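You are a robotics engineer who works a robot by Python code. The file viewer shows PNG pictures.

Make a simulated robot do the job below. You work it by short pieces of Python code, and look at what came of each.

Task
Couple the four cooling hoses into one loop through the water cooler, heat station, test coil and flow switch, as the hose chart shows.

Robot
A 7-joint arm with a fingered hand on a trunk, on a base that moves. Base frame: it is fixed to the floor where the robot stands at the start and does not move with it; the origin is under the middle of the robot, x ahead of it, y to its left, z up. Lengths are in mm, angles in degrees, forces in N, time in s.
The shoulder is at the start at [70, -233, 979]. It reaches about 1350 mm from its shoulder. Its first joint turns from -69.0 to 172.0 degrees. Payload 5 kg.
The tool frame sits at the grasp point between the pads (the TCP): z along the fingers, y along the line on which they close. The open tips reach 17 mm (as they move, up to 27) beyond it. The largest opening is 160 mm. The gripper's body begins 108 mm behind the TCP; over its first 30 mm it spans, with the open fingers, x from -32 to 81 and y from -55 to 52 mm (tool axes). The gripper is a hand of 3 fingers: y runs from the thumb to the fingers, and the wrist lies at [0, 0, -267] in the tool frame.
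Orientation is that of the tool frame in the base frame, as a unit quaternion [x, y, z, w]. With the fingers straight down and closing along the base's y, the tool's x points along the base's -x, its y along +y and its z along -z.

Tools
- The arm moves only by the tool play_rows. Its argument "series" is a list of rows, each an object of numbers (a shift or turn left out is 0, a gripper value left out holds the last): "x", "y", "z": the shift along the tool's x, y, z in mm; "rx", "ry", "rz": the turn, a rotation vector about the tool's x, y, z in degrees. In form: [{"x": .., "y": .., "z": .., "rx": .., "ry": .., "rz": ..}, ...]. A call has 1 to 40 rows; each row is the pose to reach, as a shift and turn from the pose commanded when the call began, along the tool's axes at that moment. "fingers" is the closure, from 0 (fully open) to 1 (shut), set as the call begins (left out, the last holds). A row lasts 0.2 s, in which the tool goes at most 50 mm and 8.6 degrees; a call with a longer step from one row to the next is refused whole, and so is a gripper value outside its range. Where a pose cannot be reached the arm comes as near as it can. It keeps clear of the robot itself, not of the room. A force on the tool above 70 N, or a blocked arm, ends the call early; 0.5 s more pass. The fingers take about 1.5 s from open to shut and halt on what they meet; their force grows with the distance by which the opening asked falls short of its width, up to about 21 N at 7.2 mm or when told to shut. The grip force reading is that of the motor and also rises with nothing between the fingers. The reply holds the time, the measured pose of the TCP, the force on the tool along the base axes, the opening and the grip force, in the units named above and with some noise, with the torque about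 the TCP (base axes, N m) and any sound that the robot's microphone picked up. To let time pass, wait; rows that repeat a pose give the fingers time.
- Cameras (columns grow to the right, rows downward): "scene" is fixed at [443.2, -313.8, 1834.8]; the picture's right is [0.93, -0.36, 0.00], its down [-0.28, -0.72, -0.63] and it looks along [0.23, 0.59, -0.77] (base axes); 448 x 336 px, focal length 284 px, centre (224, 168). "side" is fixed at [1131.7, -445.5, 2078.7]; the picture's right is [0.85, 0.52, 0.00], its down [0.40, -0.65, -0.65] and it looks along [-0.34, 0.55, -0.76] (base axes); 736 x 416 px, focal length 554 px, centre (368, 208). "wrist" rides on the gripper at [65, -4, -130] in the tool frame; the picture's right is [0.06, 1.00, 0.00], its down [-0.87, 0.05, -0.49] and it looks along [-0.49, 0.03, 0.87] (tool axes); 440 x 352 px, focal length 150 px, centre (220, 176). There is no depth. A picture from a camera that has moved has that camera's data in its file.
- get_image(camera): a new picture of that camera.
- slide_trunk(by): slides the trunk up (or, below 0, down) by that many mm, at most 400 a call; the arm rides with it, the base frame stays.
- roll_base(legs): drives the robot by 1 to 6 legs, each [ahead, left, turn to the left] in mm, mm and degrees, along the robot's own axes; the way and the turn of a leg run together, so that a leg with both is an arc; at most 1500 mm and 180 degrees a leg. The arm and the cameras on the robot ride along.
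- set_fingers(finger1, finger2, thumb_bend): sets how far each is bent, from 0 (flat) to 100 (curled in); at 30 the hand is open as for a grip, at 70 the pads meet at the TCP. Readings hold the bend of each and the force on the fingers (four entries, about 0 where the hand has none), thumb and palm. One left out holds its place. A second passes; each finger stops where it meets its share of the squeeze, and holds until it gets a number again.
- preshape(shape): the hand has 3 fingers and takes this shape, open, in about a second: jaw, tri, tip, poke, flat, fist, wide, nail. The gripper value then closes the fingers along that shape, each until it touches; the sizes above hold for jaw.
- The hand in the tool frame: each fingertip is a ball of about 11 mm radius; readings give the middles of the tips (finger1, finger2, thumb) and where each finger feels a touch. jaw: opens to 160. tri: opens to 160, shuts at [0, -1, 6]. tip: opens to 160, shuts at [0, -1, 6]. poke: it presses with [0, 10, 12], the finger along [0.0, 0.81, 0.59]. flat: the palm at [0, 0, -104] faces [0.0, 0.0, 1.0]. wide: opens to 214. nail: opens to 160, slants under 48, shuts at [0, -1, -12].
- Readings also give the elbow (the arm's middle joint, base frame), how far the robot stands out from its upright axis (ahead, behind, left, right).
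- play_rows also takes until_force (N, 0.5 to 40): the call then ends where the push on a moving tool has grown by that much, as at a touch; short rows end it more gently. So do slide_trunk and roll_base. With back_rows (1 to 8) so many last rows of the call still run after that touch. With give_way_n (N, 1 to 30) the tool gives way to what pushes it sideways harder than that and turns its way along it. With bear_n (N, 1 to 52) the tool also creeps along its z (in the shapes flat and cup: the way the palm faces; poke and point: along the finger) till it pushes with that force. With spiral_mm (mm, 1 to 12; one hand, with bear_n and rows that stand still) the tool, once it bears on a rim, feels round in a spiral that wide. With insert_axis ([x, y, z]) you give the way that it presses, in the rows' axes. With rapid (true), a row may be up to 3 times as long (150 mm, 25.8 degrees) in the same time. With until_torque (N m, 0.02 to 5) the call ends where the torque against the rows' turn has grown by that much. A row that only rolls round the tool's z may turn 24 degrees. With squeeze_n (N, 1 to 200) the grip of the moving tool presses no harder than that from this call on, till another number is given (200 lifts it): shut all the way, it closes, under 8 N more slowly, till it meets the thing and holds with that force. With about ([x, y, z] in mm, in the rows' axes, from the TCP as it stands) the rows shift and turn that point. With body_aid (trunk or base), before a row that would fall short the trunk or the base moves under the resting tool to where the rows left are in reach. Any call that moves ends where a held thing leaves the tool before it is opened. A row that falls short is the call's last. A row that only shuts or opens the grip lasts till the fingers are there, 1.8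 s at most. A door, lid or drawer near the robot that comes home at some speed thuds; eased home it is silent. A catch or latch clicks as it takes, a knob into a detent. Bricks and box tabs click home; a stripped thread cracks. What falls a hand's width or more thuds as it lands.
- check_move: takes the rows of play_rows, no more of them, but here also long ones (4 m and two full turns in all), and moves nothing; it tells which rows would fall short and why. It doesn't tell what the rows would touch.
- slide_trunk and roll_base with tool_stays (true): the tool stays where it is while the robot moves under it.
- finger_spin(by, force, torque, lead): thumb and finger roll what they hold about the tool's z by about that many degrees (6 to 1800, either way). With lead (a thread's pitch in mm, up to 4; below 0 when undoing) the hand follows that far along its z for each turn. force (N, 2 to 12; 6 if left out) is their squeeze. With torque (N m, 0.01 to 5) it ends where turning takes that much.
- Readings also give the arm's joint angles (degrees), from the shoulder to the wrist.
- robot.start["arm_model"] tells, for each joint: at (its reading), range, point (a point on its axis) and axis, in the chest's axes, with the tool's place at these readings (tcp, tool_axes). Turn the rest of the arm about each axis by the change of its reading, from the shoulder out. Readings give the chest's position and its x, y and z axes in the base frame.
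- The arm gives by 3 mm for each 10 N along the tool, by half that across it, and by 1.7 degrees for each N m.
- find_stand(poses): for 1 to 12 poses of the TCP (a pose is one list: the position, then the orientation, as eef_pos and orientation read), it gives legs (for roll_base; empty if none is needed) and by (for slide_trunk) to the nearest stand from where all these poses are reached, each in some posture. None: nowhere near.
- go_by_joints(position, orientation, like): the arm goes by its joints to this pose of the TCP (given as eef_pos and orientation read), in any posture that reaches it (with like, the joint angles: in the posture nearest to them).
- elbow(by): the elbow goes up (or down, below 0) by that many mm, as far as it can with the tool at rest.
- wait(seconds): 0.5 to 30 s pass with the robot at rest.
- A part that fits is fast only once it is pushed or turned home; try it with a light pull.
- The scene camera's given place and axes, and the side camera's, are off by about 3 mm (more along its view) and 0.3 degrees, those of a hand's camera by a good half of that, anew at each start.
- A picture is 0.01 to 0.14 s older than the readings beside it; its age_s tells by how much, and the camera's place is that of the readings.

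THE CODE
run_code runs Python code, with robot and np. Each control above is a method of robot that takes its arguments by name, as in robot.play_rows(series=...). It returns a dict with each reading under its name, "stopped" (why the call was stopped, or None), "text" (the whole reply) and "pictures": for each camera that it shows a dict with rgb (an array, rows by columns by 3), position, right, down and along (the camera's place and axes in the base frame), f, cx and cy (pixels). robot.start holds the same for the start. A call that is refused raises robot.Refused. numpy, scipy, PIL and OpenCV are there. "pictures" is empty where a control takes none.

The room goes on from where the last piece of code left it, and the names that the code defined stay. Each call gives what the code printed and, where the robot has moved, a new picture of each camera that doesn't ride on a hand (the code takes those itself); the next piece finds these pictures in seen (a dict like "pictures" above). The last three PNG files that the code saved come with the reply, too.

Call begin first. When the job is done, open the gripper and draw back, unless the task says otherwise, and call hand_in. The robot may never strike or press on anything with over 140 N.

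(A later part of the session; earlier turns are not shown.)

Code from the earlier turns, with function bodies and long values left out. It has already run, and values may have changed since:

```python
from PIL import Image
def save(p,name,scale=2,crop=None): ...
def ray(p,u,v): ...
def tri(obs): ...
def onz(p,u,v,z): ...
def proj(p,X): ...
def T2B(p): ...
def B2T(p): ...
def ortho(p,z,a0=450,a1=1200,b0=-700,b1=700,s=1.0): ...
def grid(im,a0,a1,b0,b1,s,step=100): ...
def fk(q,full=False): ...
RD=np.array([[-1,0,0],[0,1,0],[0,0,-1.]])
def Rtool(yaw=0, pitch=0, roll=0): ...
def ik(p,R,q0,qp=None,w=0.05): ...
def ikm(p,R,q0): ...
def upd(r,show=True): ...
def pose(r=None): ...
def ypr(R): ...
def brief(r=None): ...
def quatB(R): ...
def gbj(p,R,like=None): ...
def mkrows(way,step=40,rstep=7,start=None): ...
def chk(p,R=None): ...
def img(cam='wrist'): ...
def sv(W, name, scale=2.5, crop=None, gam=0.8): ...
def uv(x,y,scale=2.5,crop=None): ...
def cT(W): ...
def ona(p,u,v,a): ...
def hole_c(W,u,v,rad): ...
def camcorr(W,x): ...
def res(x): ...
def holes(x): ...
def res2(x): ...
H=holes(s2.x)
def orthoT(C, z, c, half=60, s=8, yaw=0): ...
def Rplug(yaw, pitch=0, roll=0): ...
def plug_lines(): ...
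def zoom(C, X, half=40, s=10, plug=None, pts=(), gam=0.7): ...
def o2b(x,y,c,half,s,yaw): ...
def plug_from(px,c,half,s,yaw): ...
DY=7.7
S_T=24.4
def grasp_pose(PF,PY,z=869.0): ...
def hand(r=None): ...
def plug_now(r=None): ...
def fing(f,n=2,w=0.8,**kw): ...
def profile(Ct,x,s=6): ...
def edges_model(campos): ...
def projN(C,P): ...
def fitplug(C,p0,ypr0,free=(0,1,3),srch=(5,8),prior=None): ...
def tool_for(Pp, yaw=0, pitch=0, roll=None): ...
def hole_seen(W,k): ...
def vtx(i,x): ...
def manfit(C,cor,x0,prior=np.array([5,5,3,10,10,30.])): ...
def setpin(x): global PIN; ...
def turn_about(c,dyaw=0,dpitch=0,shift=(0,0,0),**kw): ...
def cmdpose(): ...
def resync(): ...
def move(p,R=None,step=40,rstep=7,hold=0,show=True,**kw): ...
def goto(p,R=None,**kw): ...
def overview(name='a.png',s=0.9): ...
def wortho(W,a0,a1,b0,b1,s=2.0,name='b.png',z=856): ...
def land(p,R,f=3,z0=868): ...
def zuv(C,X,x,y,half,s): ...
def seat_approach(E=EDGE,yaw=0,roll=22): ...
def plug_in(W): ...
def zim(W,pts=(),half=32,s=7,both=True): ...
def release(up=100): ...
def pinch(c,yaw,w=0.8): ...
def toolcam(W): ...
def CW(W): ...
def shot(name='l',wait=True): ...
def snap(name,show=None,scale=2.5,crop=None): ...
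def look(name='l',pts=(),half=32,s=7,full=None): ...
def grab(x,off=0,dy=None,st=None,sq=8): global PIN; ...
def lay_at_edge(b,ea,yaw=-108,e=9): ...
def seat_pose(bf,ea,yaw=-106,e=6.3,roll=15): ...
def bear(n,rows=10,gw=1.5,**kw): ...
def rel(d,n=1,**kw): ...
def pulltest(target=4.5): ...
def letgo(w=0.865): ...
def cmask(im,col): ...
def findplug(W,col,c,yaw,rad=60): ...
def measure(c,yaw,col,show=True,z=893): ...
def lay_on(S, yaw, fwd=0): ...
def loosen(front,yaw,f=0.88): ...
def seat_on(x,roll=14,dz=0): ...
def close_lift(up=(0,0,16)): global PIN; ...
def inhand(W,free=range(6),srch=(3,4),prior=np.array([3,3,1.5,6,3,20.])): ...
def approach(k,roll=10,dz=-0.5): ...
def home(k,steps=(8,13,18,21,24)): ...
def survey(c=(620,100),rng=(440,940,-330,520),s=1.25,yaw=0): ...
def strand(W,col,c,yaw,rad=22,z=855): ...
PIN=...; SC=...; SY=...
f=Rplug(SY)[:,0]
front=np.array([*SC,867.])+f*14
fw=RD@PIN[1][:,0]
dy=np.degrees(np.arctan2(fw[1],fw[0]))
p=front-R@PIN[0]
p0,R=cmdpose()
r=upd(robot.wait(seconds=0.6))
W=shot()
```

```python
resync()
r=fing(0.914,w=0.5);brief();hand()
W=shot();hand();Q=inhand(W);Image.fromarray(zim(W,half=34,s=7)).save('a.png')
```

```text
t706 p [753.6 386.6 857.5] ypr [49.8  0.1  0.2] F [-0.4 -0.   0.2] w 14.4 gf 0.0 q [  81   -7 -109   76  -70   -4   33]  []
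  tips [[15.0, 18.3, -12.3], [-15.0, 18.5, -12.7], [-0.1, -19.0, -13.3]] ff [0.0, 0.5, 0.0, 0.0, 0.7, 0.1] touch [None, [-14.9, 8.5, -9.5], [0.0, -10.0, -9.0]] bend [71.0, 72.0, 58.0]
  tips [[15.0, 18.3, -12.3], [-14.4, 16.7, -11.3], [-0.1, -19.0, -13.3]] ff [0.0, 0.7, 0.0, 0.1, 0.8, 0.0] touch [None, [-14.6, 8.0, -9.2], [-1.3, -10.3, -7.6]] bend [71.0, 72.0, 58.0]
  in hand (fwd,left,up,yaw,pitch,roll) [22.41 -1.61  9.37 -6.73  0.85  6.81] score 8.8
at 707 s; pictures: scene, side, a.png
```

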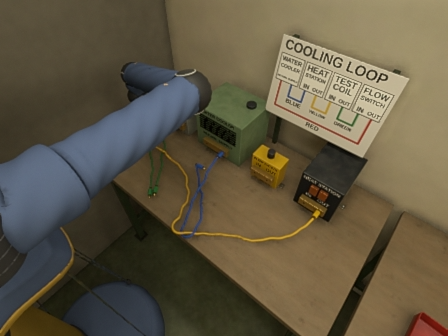

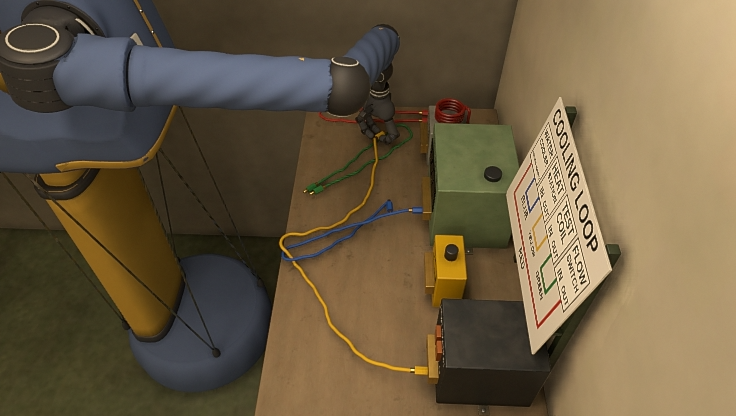

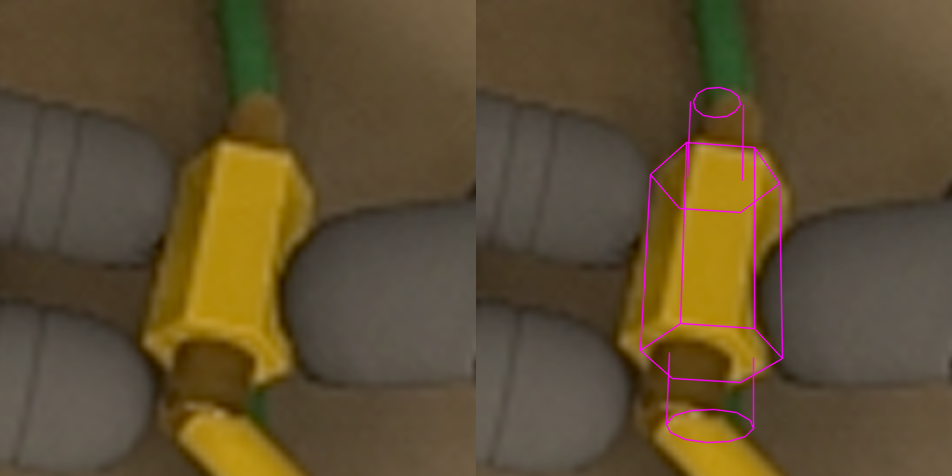

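```python
PIN=Q
ims=[]
for dz in (-2,-2):
    r=rel([0,0,dz],2);r=upd(robot.wait(seconds=0.5));print(B2T(r['mean force']))
    W=shot(wait=False);hand();PIN=inhand(W);ims.append(zim(W,half=30,s=7))
Image.fromarray(np.vstack(ims)).save('a.png')
```

```text
t708 p [753.3 386.6 856.4] ypr [49.8  0.1  0.2] F [ 0.1 -0.   0.5] w 14.5 gf 0.1 q [  81   -7 -109   76  -70   -4   33]  []
[0.25 0.01 0.57]
  tips [[15.0, 18.3, -12.3], [-14.7, 16.8, -12.0], [-0.1, -19.0, -13.3]] ff [0.0, 0.4, 0.1, 0.1, 0.7, 0.0] touch [None, [-14.3, 6.9, -12.4], [-1.1, -8.6, -10.2]] bend [71.0, 72.0, 57.0]
  in hand (fwd,left,up,yaw,pitch,roll) [23.1  -1.78 10.61 -7.74 -2.61 10.95] score 9.4
t710 p [753.3 385.  855.2] ypr [49.8  0.1  0.2] F [-0.7 -0.1 -0.4] w 13.5 gf 0.0 q [  81   -7 -109   75  -70   -4   33]  []
[ 0.14 -0.08  0.39]
  tips [[15.0, 18.3, -12.3], [-14.7, 16.8, -12.0], [-0.1, -19.0, -13.3]] ff [0.2, 0.3, 0.0, 0.1, 0.7, 0.1] touch [[16.3, 8.1, -11.2], None, [-0.2, -8.7, -10.9]] bend [72.0, 72.0, 58.0]
  in hand (fwd,left,up,yaw,pitch,roll) [22.85 -0.35 12.85 -5.31 -3.02 23.18] score 9.6
at 710 s; pictures: scene, side, a.png
```

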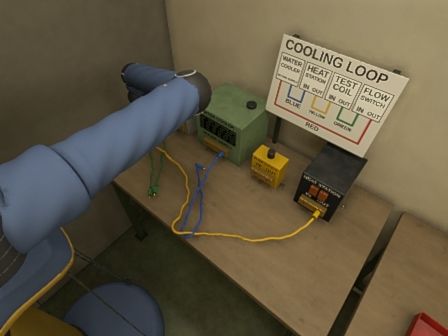

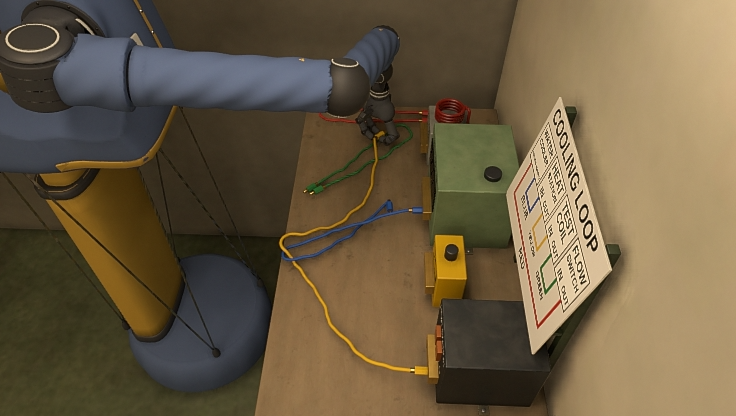

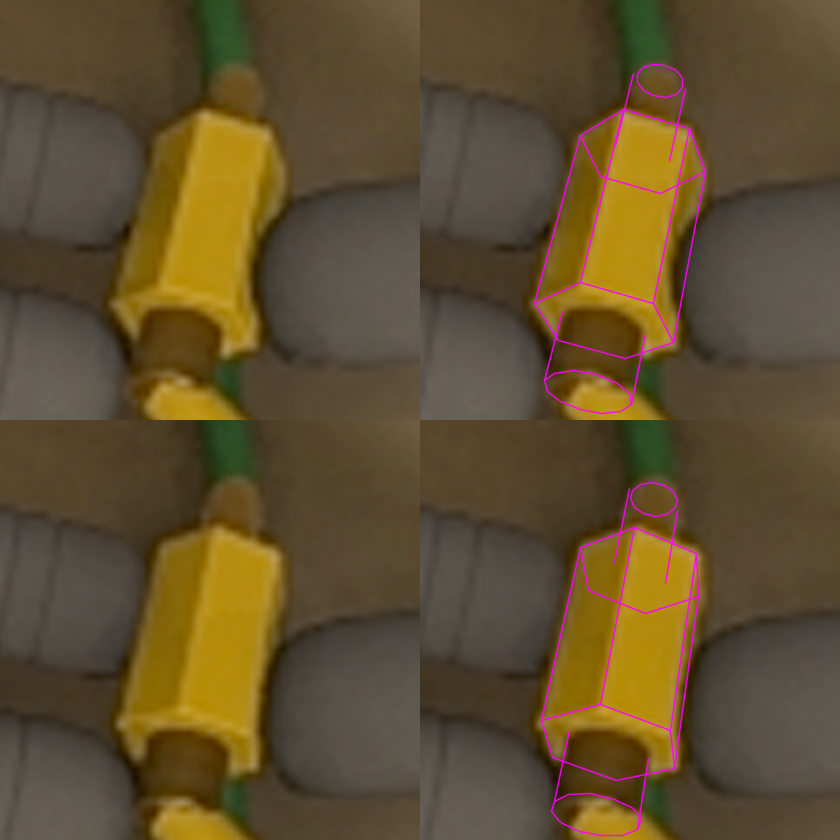

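```python
r=rel([0,0,-1.2],2);r=upd(robot.wait(seconds=0.5));print(B2T(r['mean force']))
W=shot(wait=False);hand();PIN=inhand(W);Image.fromarray(zim(W,half=30,s=7)).save('a.png')
```

```text
t711 p [753.3 384.7 854. ] ypr [49.8  0.1  0.2] F [-0.4  0.   0.5] w 13.8 gf 0.1 q [  81   -7 -109   75  -70   -4   32]  []
[ 0.04 -0.44  0.33]
  tips [[15.1, 17.1, -12.5], [-14.7, 16.8, -12.0], [-0.1, -18.8, -14.0]] ff [0.2, 0.3, 0.1, 0.0, 0.5, 0.0] touch [None, None, [-0.6, -7.8, -12.3]] bend [72.0, 72.0, 58.0]
  in hand (fwd,left,up,yaw,pitch,roll) [22.06 -0.52 15.71 -5.05 -1.27 23.74] score 10.3
at 711 s; pictures: scene, side, a.png
```

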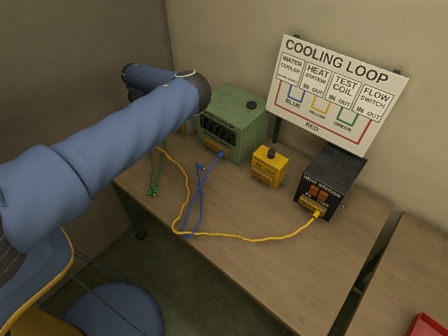

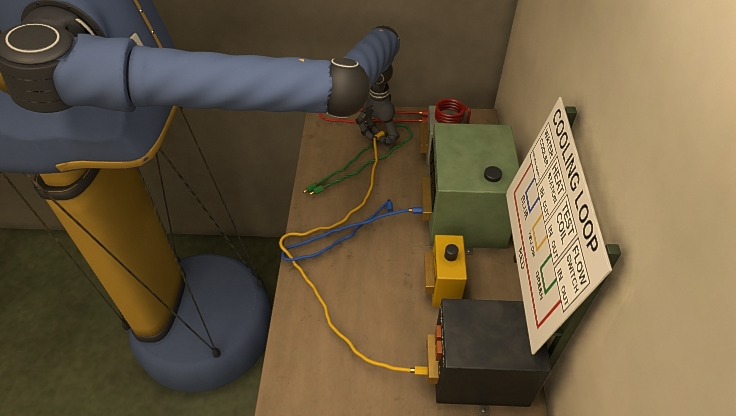

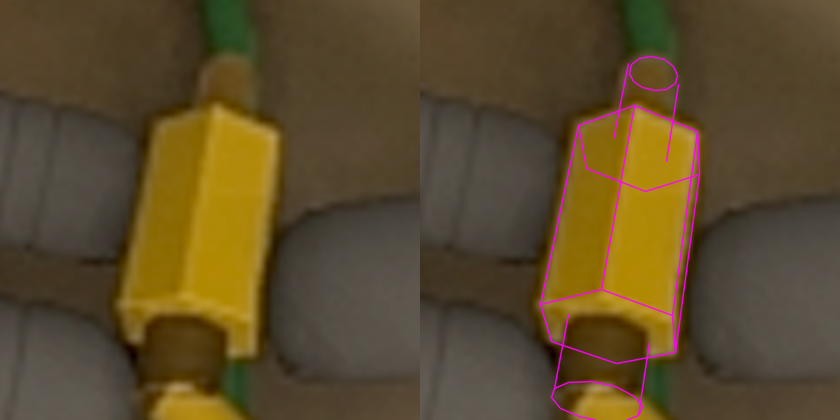

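```python
ok=close_lift();print(ok)
```

```text
t713 p [753.3 384.7 853.7] ypr [49.8 -0.1  0.2] F [-0.2  0.   0.4] w 11.5 gf 6.4 q [  81   -7 -109   75  -70   -4   32]  []
  tips [[14.4, 15.5, -11.9], [-14.6, 16.2, -12.5], [-0.7, -17.5, -12.9]] ff [1.9, 2.5, 0.0, 0.0, 4.4, 0.1] touch [[15.7, 7.1, -12.3], [-15.2, 6.5, -12.2], [-0.8, -7.4, -13.1]] bend [72.0, 72.0, 58.0]
t714 p [753.  387.7 869.2] ypr [49.8  0.1  0.2] F [ 0.4  0.3 -0.4] w 11.5 gf 6.2 q [  82   -7 -108   76  -71   -4   33]  []
t715 p [754.5 384.2 876.6] ypr [49.8  0.1  0.2] F [ 0.5  0.3 -0.2] w 10.9 gf 12.0 q [  82   -6 -108   77  -72   -4   33]  []
  tips [[15.4, 15.6, -12.4], [-14.6, 16.2, -12.5], [0.4, -17.5, -13.2]] ff [4.3, 5.5, 0.1, 0.0, 10.3, 0.0] touch [[15.9, 6.7, -13.9], [-15.4, 8.3, -13.2], [-0.9, -7.8, -12.8]] bend [73.0, 72.0, 58.0]
  in hand (fwd,left,up,yaw,pitch,roll) [ 22.48  -0.04  16.04  -3.95  -0.83 -35.77] score 10.0
  in hand (fwd,left,up,yaw,pitch,roll) [ 22.6    0.01  15.79  -3.9   -0.93 -35.59] score 10.1
  in hand (fwd,left,up,yaw,pitch,roll) [ 22.35  -0.12  17.08  -4.17   6.63 -36.52] score 10.0
True
at 715 s; pictures: scene, side, a.png
```

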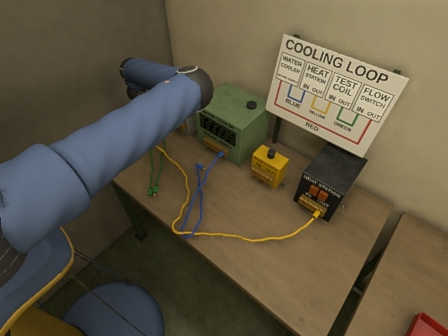

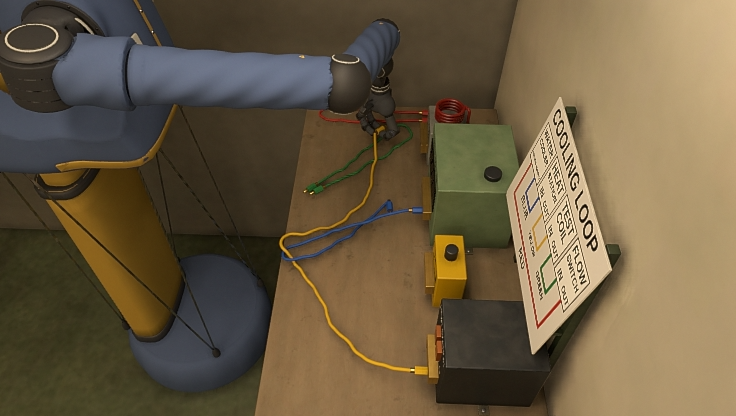

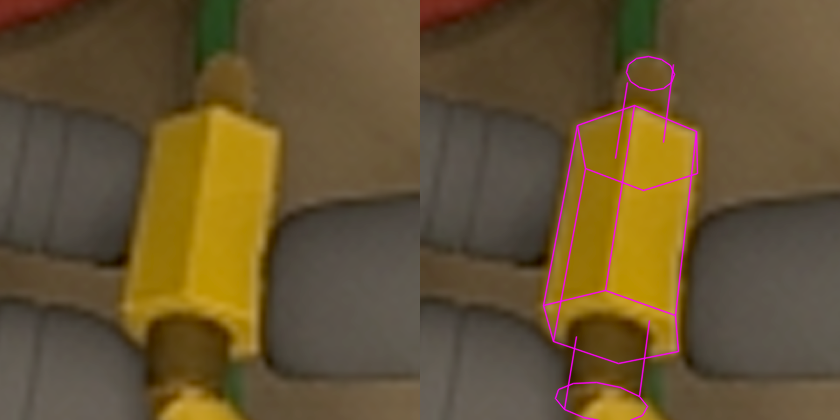

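```python
p,R=pose()
move([770,380,897],R,step=10)
tp,tR=tool_for(H['TIN']+[-70,0,-0.5],0,0,8);print(tp,ypr(tR))
move(tp,tR,step=10,rstep=5);hand()
r=approach('TIN',roll=8)
```

```text
t717 p [769.4 379.8 896.5] ypr [49.8  0.1  0.2] F [-0.2 -0.5 -0.2] w 10.9 gf 11.7 q [  84   -6 -107   76  -72   -3   32]  []
[792.88 372.29 894.34] [3.94 1.47 7.92]
t719 p [792.1 372.1 893.9] ypr [3.6 1.7 8.1] F [ 0.7 -0.4 -0.5] w 10.8 gf 12.4 q [ 77   1 -98  78 -71 -10  72]  []
  tips [[15.4, 15.6, -12.4], [-14.6, 16.2, -12.5], [0.4, -17.5, -13.2]] ff [4.3, 5.4, 0.0, 0.0, 10.4, 0.0] touch [[15.8, 6.9, -13.5], [-15.7, 8.0, -13.8], [-1.2, -8.2, -12.9]] bend [73.0, 72.0, 58.0]
t720 p [818.4 372.5 894.7] ypr [3.6 1.6 8. ] F [-0.5  0.1 -0.5] w 10.8 gf 11.7 q [ 78   0 -98  74 -71  -9  69]  []
  tips [[15.4, 15.6, -12.4], [-14.6, 16.2, -12.5], [0.4, -17.5, -13.2]] ff [4.2, 5.5, 0.0, 0.0, 10.6, 0.0] touch [[15.6, 7.1, -13.3], [-15.4, 7.8, -12.9], [0.0, -8.1, -13.8]] bend [73.0, 72.0, 58.0]
  in hand (fwd,left,up,yaw,pitch,roll) [ 21.98   0.08  17.18  -4.33   1.99 -33.91] score 9.6
  hole seen [885.16 371.85 910.88] off [ 0.    0.28 -0.17]
t722 p [838.4 371.8 895.1] ypr [3.7 1.5 8. ] F [-0.2  0.1 -0.2] w 10.6 gf 20.4 q [ 78  -1 -98  71 -71  -7  66]  []
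  hole seen [885.16 370.83 911.79] off [ 0.   -0.74  0.74]
t724 p [844.1 372.4 893.3] ypr [4.3 1.5 8.1] F [ 0.2 -0.6 -0.8] w 10.6 gf 20.9 q [ 79  -1 -99  70 -70  -6  65]  []
t726 p [852.1 372.2 893.7] ypr [4.2 1.4 8.1] F [-2.9 -0.7  0.3] w 10.8 gf 20.9 q [ 79  -2 -99  68 -70  -6  64]  []
  tips [[14.7, 14.5, -12.2], [-15.3, 14.7, -13.1], [0.4, -17.5, -13.2]] ff [7.1, 9.4, 0.0, 0.1, 18.1, 0.0] touch [[16.3, 7.1, -13.1], [-15.0, 8.3, -12.6], [-0.1, -7.5, -12.6]] bend [73.0, 73.0, 59.0]
  tip [888.36 371.57 909.89] mean [-0.52 -0.28 -0.48] []
at 727 s; pictures: scene, side, a.png
```

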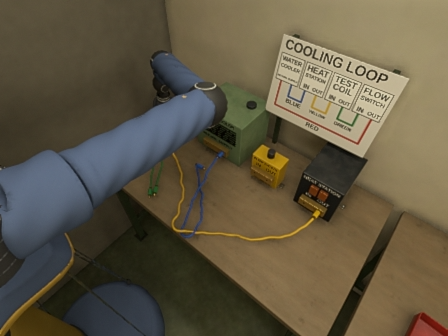

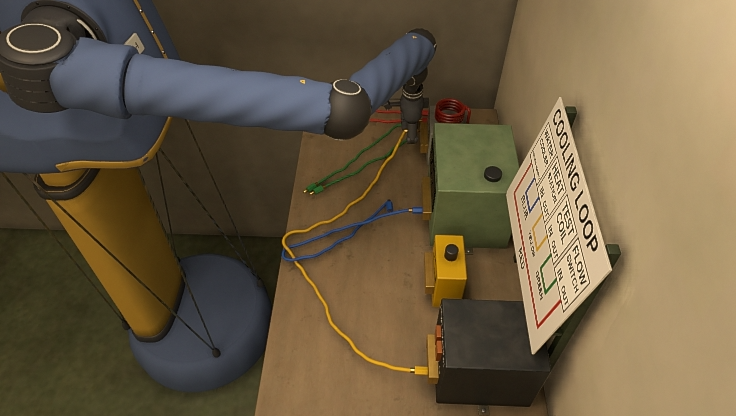

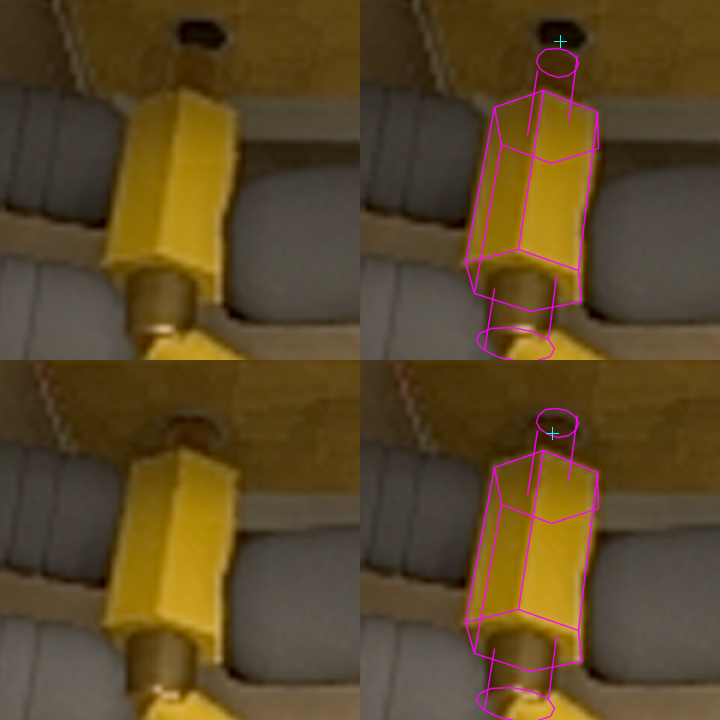

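```python
ok=home('TIN');print(ok)
```

```text
t729 p [856.4 371.7 894.6] ypr [4.2 1.4 8.1] F [-2.7 -0.1 -0.2] w 10.9 gf 21.1 q [ 79  -2 -99  68 -70  -5  64]  []
  tips [[14.7, 14.5, -12.2], [-15.3, 14.7, -13.1], [0.4, -17.5, -13.2]] ff [7.2, 9.6, 0.0, 0.0, 18.3, 0.0] touch [[15.2, 7.1, -13.1], [-14.7, 7.8, -13.2], [-0.7, -7.3, -13.6]] bend [73.0, 73.0, 58.0]
  tip [892.69 371.12 910.79] mean [-4.61 -0.97 -0.3 ] []
t731 p [859.8 372.8 893.3] ypr [4.2 1.4 8.1] F [-14.3  -2.1   1. ] w 10.9 gf 20.8 q [ 79  -2 -99  67 -70  -5  63]  []
  tips [[14.7, 14.5, -12.2], [-15.3, 14.7, -13.1], [0.4, -17.5, -13.2]] ff [7.2, 9.4, 0.0, 0.0, 19.1, 0.0] touch [[15.2, 7.2, -14.0], [-14.7, 7.4, -12.6], [-1.2, -8.8, -13.8]] bend [73.0, 73.0, 58.0]
  tip [896.13 372.18 909.49] mean [-10.37  -1.27   0.12] []
t732 p [860.5 372.2 893.9] ypr [4.2 1.6 8.3] F [-16.9  -0.8   0.6] w 10.6 gf 21.1 q [ 79  -2 -99  67 -70  -5  63]  []
  tips [[14.7, 14.5, -12.2], [-15.3, 14.7, -13.1], [0.4, -17.5, -13.2]] ff [7.1, 10.0, 0.0, 0.0, 18.9, 0.0] touch [[15.6, 7.1, -14.1], [-15.1, 7.8, -12.9], [-0.8, -7.4, -13.6]] bend [73.0, 73.0, 59.0]
  tip [896.78 371.51 910.18] mean [-16.21  -1.41   0.49] []
t734 p [862.9 371.4 893.5] ypr [4.6 1.7 8.2] F [-19.9  -0.5   0.2] w 11.0 gf 20.9 q [ 79  -2 -99  66 -70  -5  63]  []
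  tips [[14.7, 14.5, -12.2], [-15.3, 15.8, -11.5], [0.4, -17.5, -13.2]] ff [7.2, 15.7, 0.0, 0.0, 18.8, 0.0] touch [[16.3, 6.6, -14.5], [-18.0, 11.4, -12.5], [-1.1, -7.9, -14.4]] bend [73.0, 73.0, 58.0]
  tip [899.11 371.01 909.8 ] mean [-19.11  -1.01   0.03] []
t736 p [863.4 371.5 893.5] ypr [4.7 1.7 8.1] F [-24.3  -1.8   0.5] w 10.8 gf 20.9 q [ 79  -2 -99  66 -69  -5  62]  []
  tips [[14.7, 14.5, -12.2], [-15.3, 15.8, -11.5], [0.4, -17.5, -13.2]] ff [7.2, 19.8, 0.0, 0.0, 19.0, 0.0] touch [[15.7, 6.8, -13.7], [-19.0, 12.3, -12.6], [-0.7, -7.3, -13.6]] bend [73.0, 73.0, 58.0]
  tip [899.67 371.14 909.86] mean [-23.15  -1.5    0.26] []
t736 p [863.4 371.5 893.4] ypr [4.7 1.7 8.1] F [-24.3  -1.    0.6] w 10.6 gf 21.1 q [ 79  -2 -99  66 -69  -5  62]  [('heard', 'snap')]
False
at 737 s; pictures: scene, side, a.png
```

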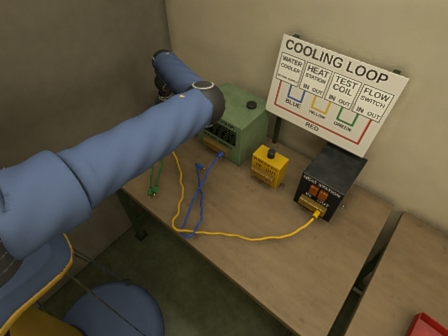

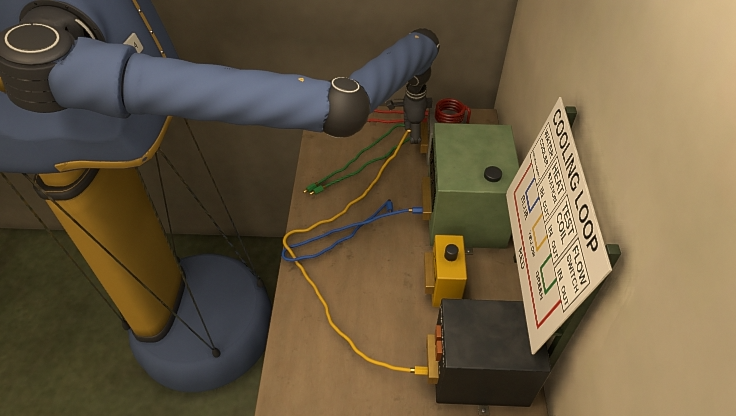

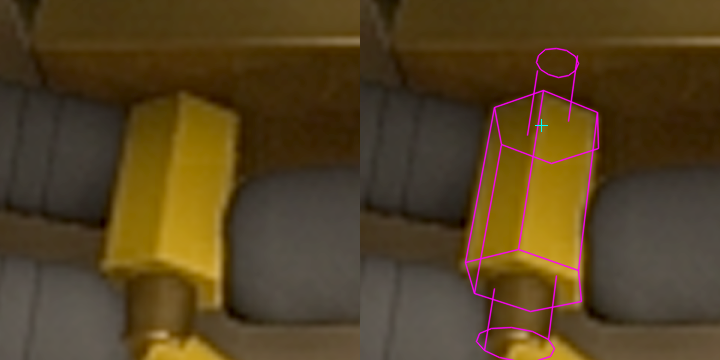

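```python
ok=pulltest();print(ok);hand()
W=shot();Image.fromarray(zim(W,[H['TIN']],30,6)).save('a.png')
```

```text
pull [-14.13   1.45  -0.77] a 863.3 
  pull [-7.51  1.09 -1.09] a 863.0 
  pull [-1.15  3.18  0.49] a 862.1 
  pull [3.37 3.62 0.  ] a 861.9 
  pull [3.85 3.49 1.74] a 861.9 
  pull [4.23 3.75 0.5 ] a 861.9 
  pull [ 8.51  3.85 -0.32] a 861.0 
True
  tips [[14.7, 14.5, -12.2], [-15.3, 15.8, -11.5], [0.4, -15.8, -14.2]] ff [7.3, 12.8, 0.0, 0.0, 16.2, 0.1] touch [[15.1, 6.7, -14.3], [-16.5, 10.0, -12.2], [0.7, -6.2, -14.2]] bend [73.0, 72.0, 59.0]
at 747 s; pictures: scene, side, a.png
```

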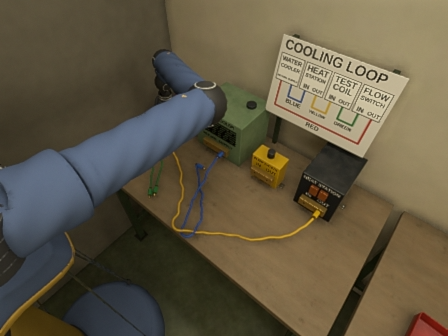

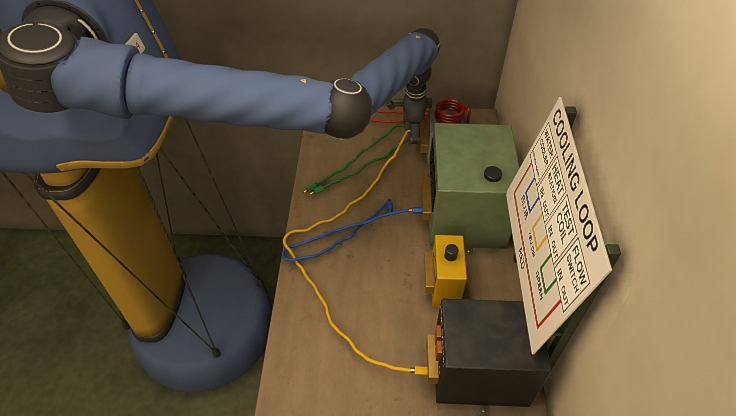

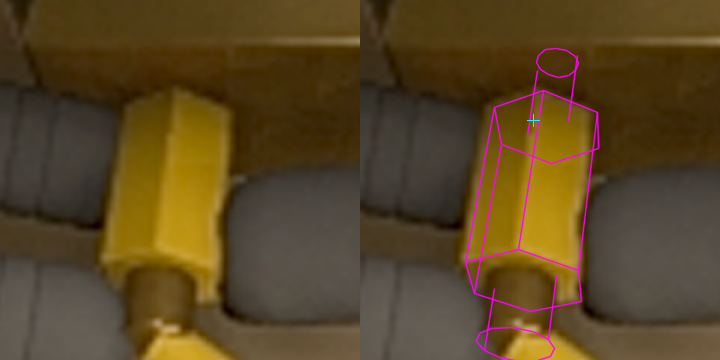

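```python
letgo()
p,R=pose();move([780,340,1000],Rtool(0,0,0),step=25)
W=survey((640,150),(440,940,-250,600),1.25);overview()
```

```text
tips [[15.6, 22.0, -12.0], [-14.9, 21.0, -11.0], [1.1, -23.3, -13.4]] ff [0.1, 1.5, 0.1, 0.0, 0.0, 0.0] touch [None, [-24.5, 22.2, -10.9], None] bend [70.0, 70.0, 55.0]
t754 p [852.3 366.4 917.2] ypr [4.2 1.4 8. ] F [-0.1  0.7 -0.5] w 22.8 gf 0.1 q [ 80   0 -98  71 -72  -6  65]  []
t755 p [813.4 366.7 931.6] ypr [3.7 1.7 8. ] F [ 0.3 -0.2 -0.7] w 22.8 gf 0.1 q [ 80   1 -96  78 -73  -8  71]  []
t756 p [ 781.4  340.1 1002. ] ypr [-0.   0.1 -0. ] F [ 0.5  0.5 -0.6] w 22.8 gf 0.1 q [  94   -2 -108   85  -72    5   86]  []
at 764 s; pictures: scene, side, b.png, a.png
```

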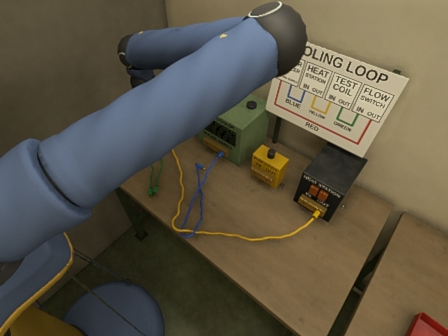

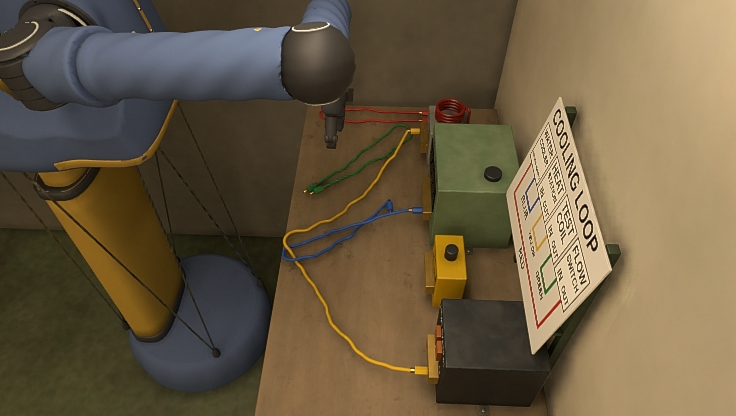

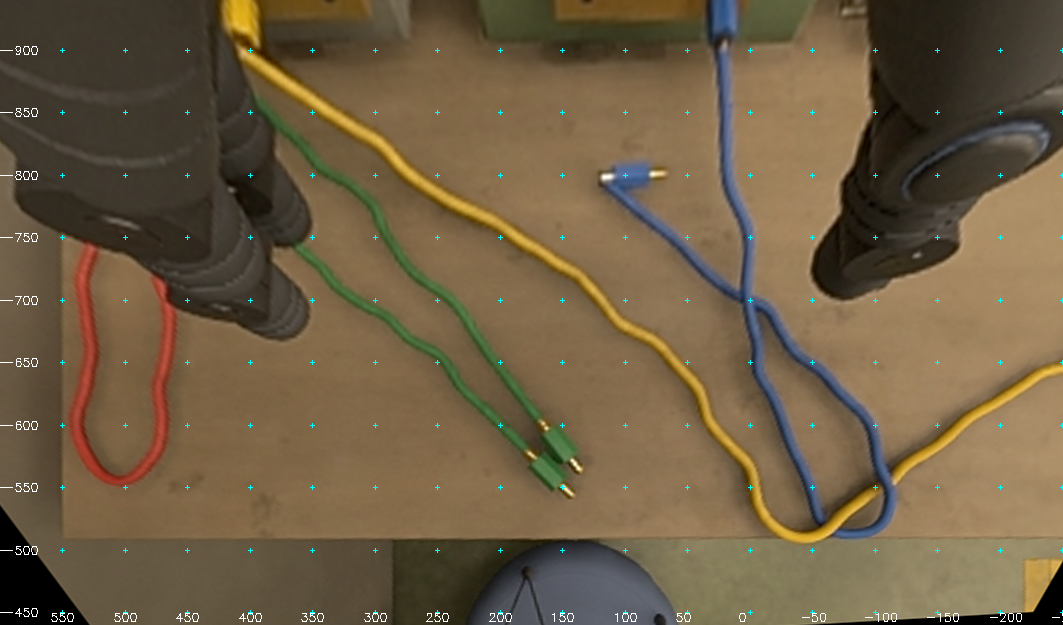

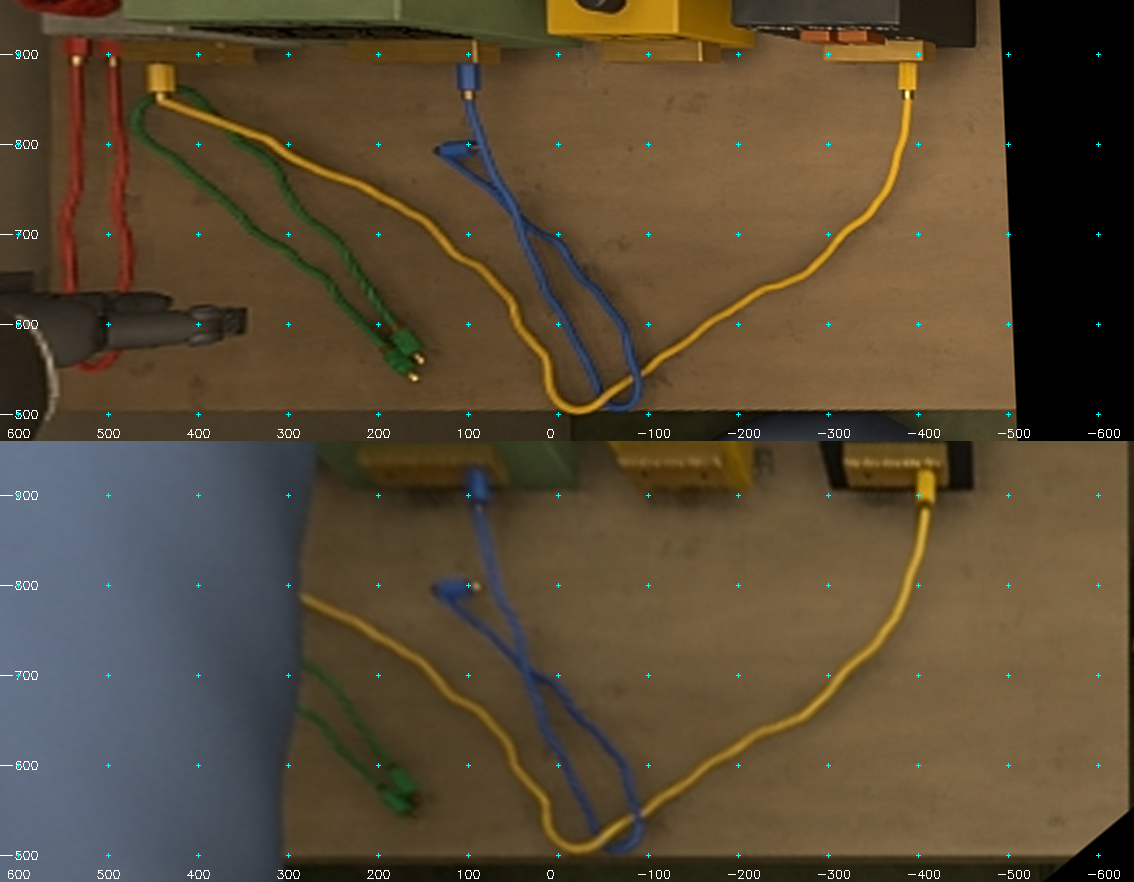

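```python
move([650,-55,1000],Rtool(20,0),step=40,show=False)
goto([655,-48,925],Rtool(42,0),step=25)
W=shot();c,y=strand(W,'b',(640,-64),45,rad=20);wortho(W,520,860,-200,160,2.5)
```

```text
t767 p [655.4 -47.2 922.8] ypr [42.3 -0.2 -0.1] F [ 0.2 -0.2 -0.4] w 31.0 gf 0.2 q [  97   35 -125  121  -60  -10   38]  []
strand [634.09 -57.48] yaw 40.3 width 7.3 n 1016
at 768 s; pictures: scene, side, b.png
```

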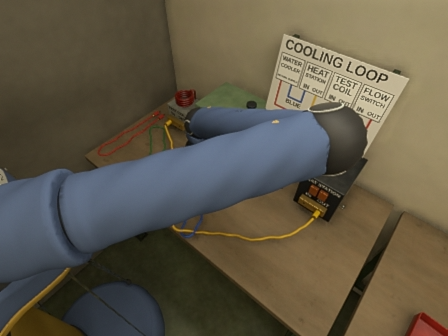

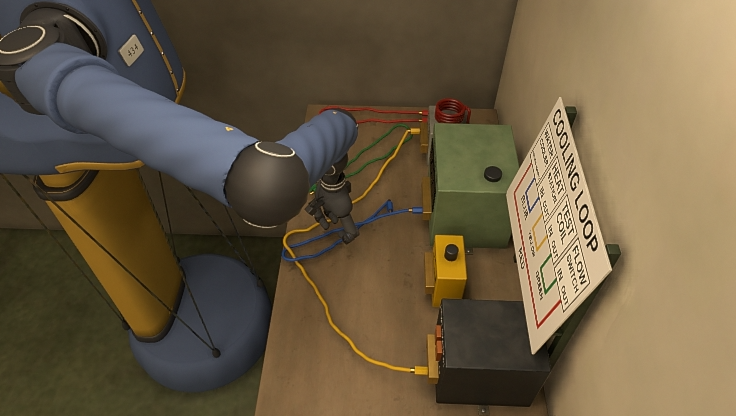

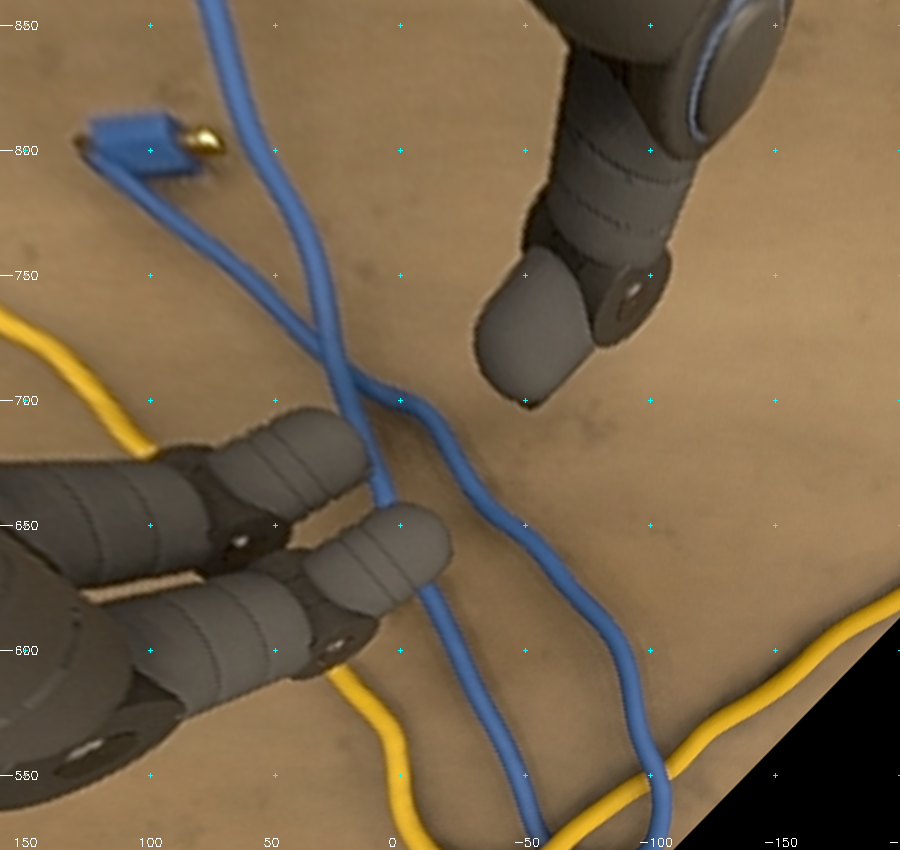

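```python
pinch((628,-63),41);brief();hand()
W=shot();sv(W,'b.png',2.2)
```

```text
t771 p [628.8 -61.7 866. ] ypr [40.9 -0.2  0.3] F [0.9 0.3 0.3] w 31.0 gf 0.0 q [  89   37 -124  119  -60  -16   36]  []
t774 p [626.7 -61.8 850.8] ypr [41.  -0.   0.6] F [1.9 0.4 1.4] w 29.8 gf 0.1 q [  88   37 -124  118  -59  -17   35] STOP:stopped in row 14: the force on the tool changed by as much as was asked; the commanded pose now lies on the row's line, as far along as the tool got []
  tips [[15.4, 25.3, -12.2], [-15.7, 24.6, -11.9], [0.5, -26.6, -12.6]] ff [0.0, 0.0, 0.1, 0.1, 0.0, 0.1] touch None bend [68.0, 68.0, 53.0]
t776 p [626.7 -60.4 850.8] ypr [41.  -0.   0.6] F [-2.1  1.1  3. ] w 2.0 gf 6.0 q [  88   37 -124  118  -59  -17   35]  []
t777 p [628.2 -61.  854.1] ypr [41.  -0.2  0.5] F [-0.7 -0.5 -0.2] w 1.9 gf 6.2 q [  88   37 -124  118  -59  -17   35]  []
  tips [[15.8, 11.0, -10.8], [-15.4, 11.9, -12.2], [0.1, -15.7, -12.2]] ff [0.1, 0.0, 0.1, 0.1, 0.1, 0.0] touch None bend [74.0, 74.0, 60.0]
at 777 s; pictures: scene, side, b.png
```

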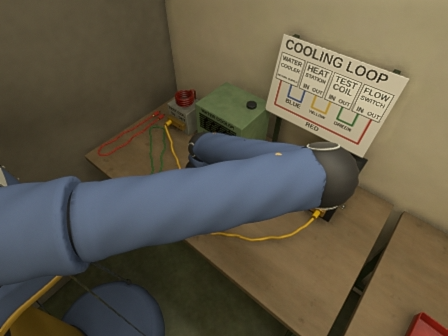

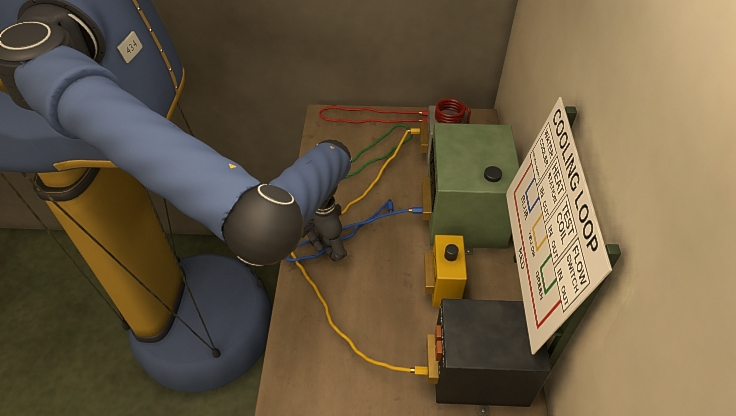

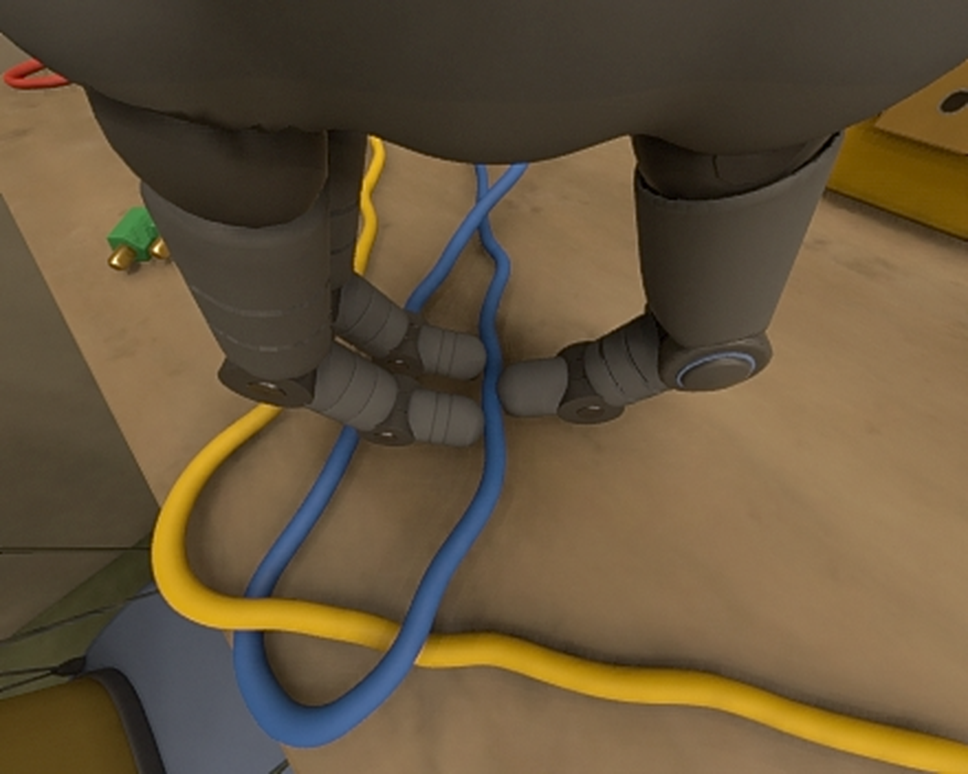

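```python
move([630,-63,862],Rtool(41,0),step=4,show=False)
r=move([680,-130,866],Rtool(50,0),step=10,rstep=3,until_force=8);hand()
W=shot();sv(W,'b.png',2.2);overview()
```

```text
t782 p [ 681.3 -130.8  864.9] ypr [49.8  0.2  0.3] F [-0.5  0.5 -0.1] w 1.9 gf 5.7 q [  90   43 -124  113  -58  -13   16]  []
  tips [[15.1, 11.2, -10.3], [-15.4, 11.9, -12.2], [0.1, -15.7, -12.2]] ff [0.0, 0.0, 0.0, 0.1, 0.0, 0.0] touch None bend [74.0, 74.0, 60.0]
at 783 s; pictures: scene, side, b.png, a.png
```

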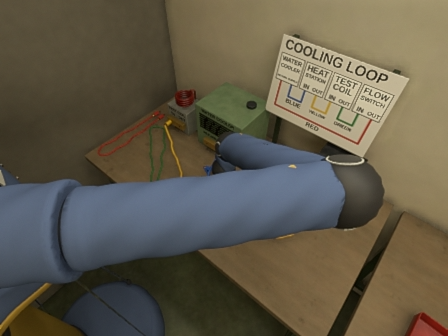

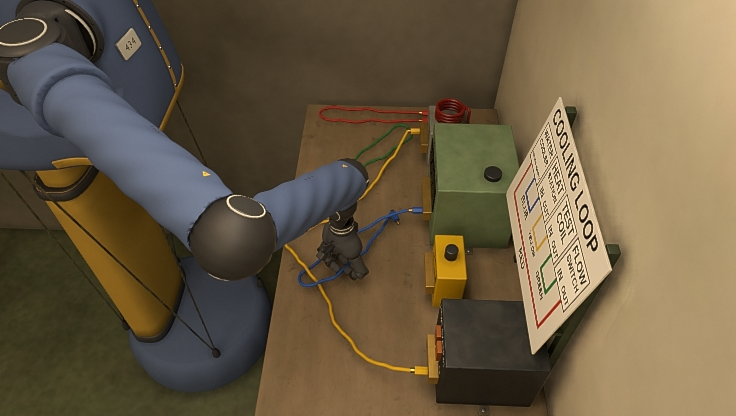

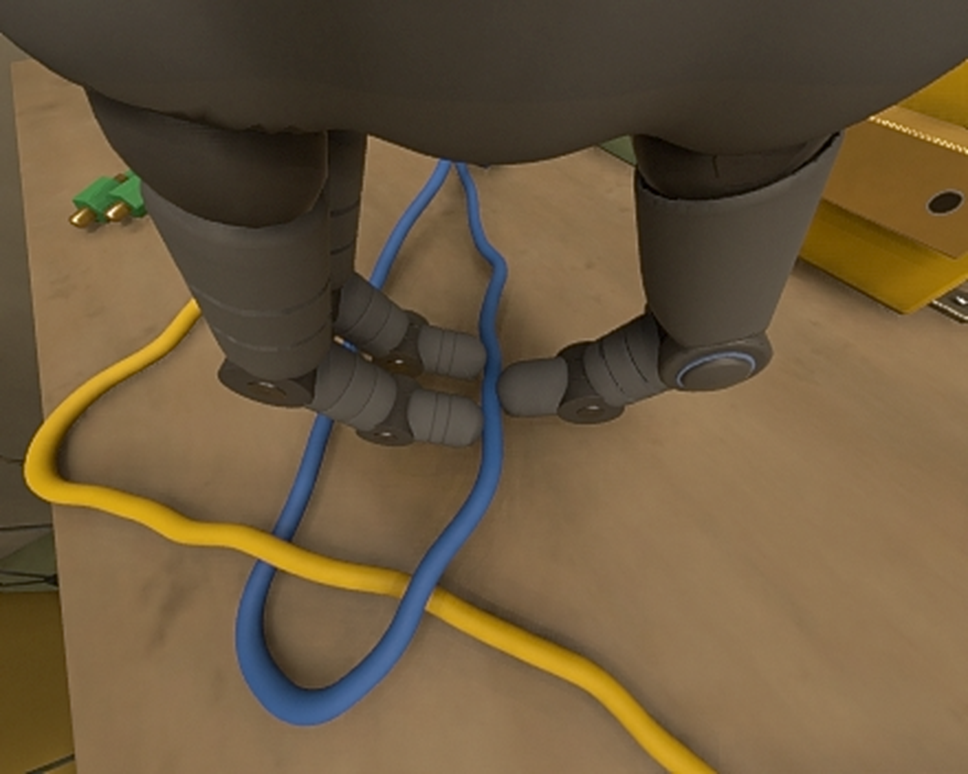

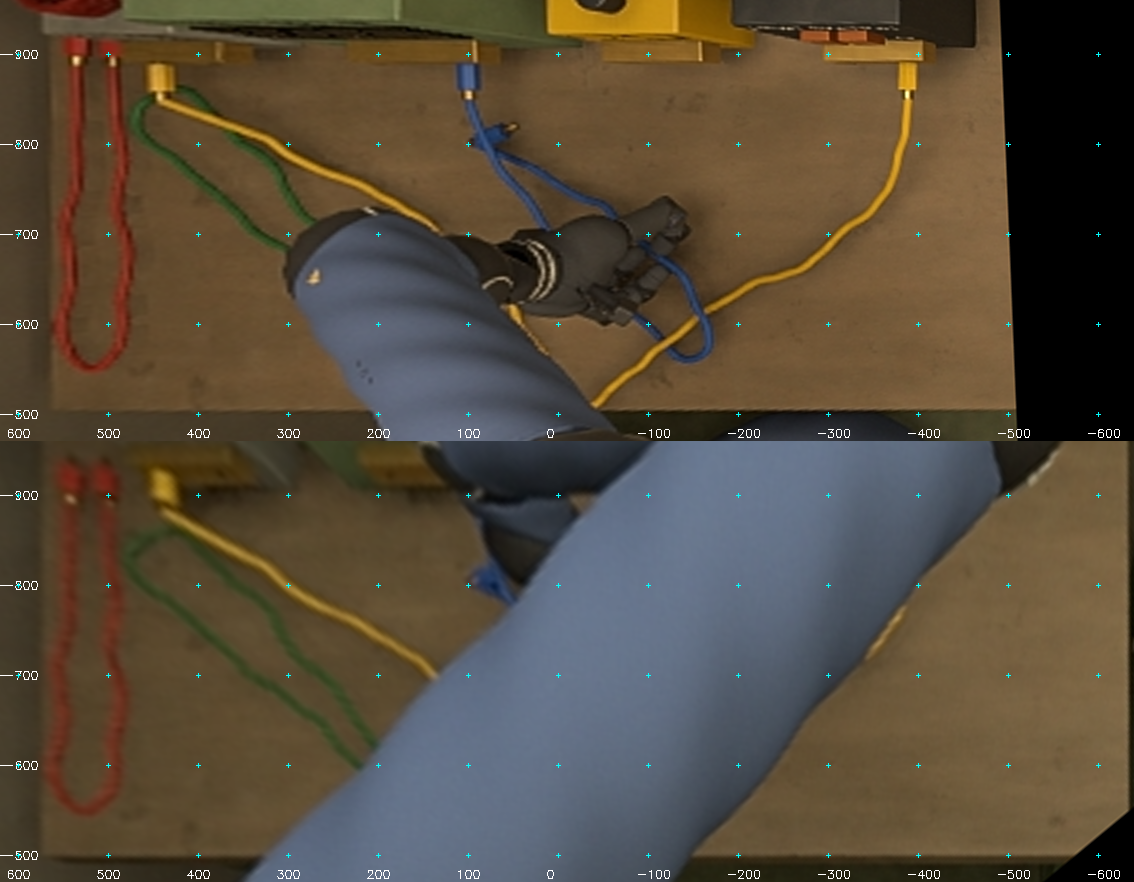

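```python
r=move([670,-270,866],Rtool(52,0),step=10,rstep=3,until_force=8);hand()
W=shot();sv(W,'b.png',2.2);overview()
```

```text
t789 p [ 671.2 -269.9  868.1] ypr [52.  -0.2 -0. ] F [-0.7  2.2 -1.1] w 2.4 gf 6.2 q [  89   56 -123  111  -59  -12   -1]  []
  tips [[15.2, 11.4, -9.6], [-14.2, 11.0, -11.4], [0.1, -15.7, -12.2]] ff [0.0, 0.1, 0.0, 0.1, 0.1, 0.0] touch None bend [73.0, 74.0, 60.0]
at 789 s; pictures: scene, side, b.png, a.png
```

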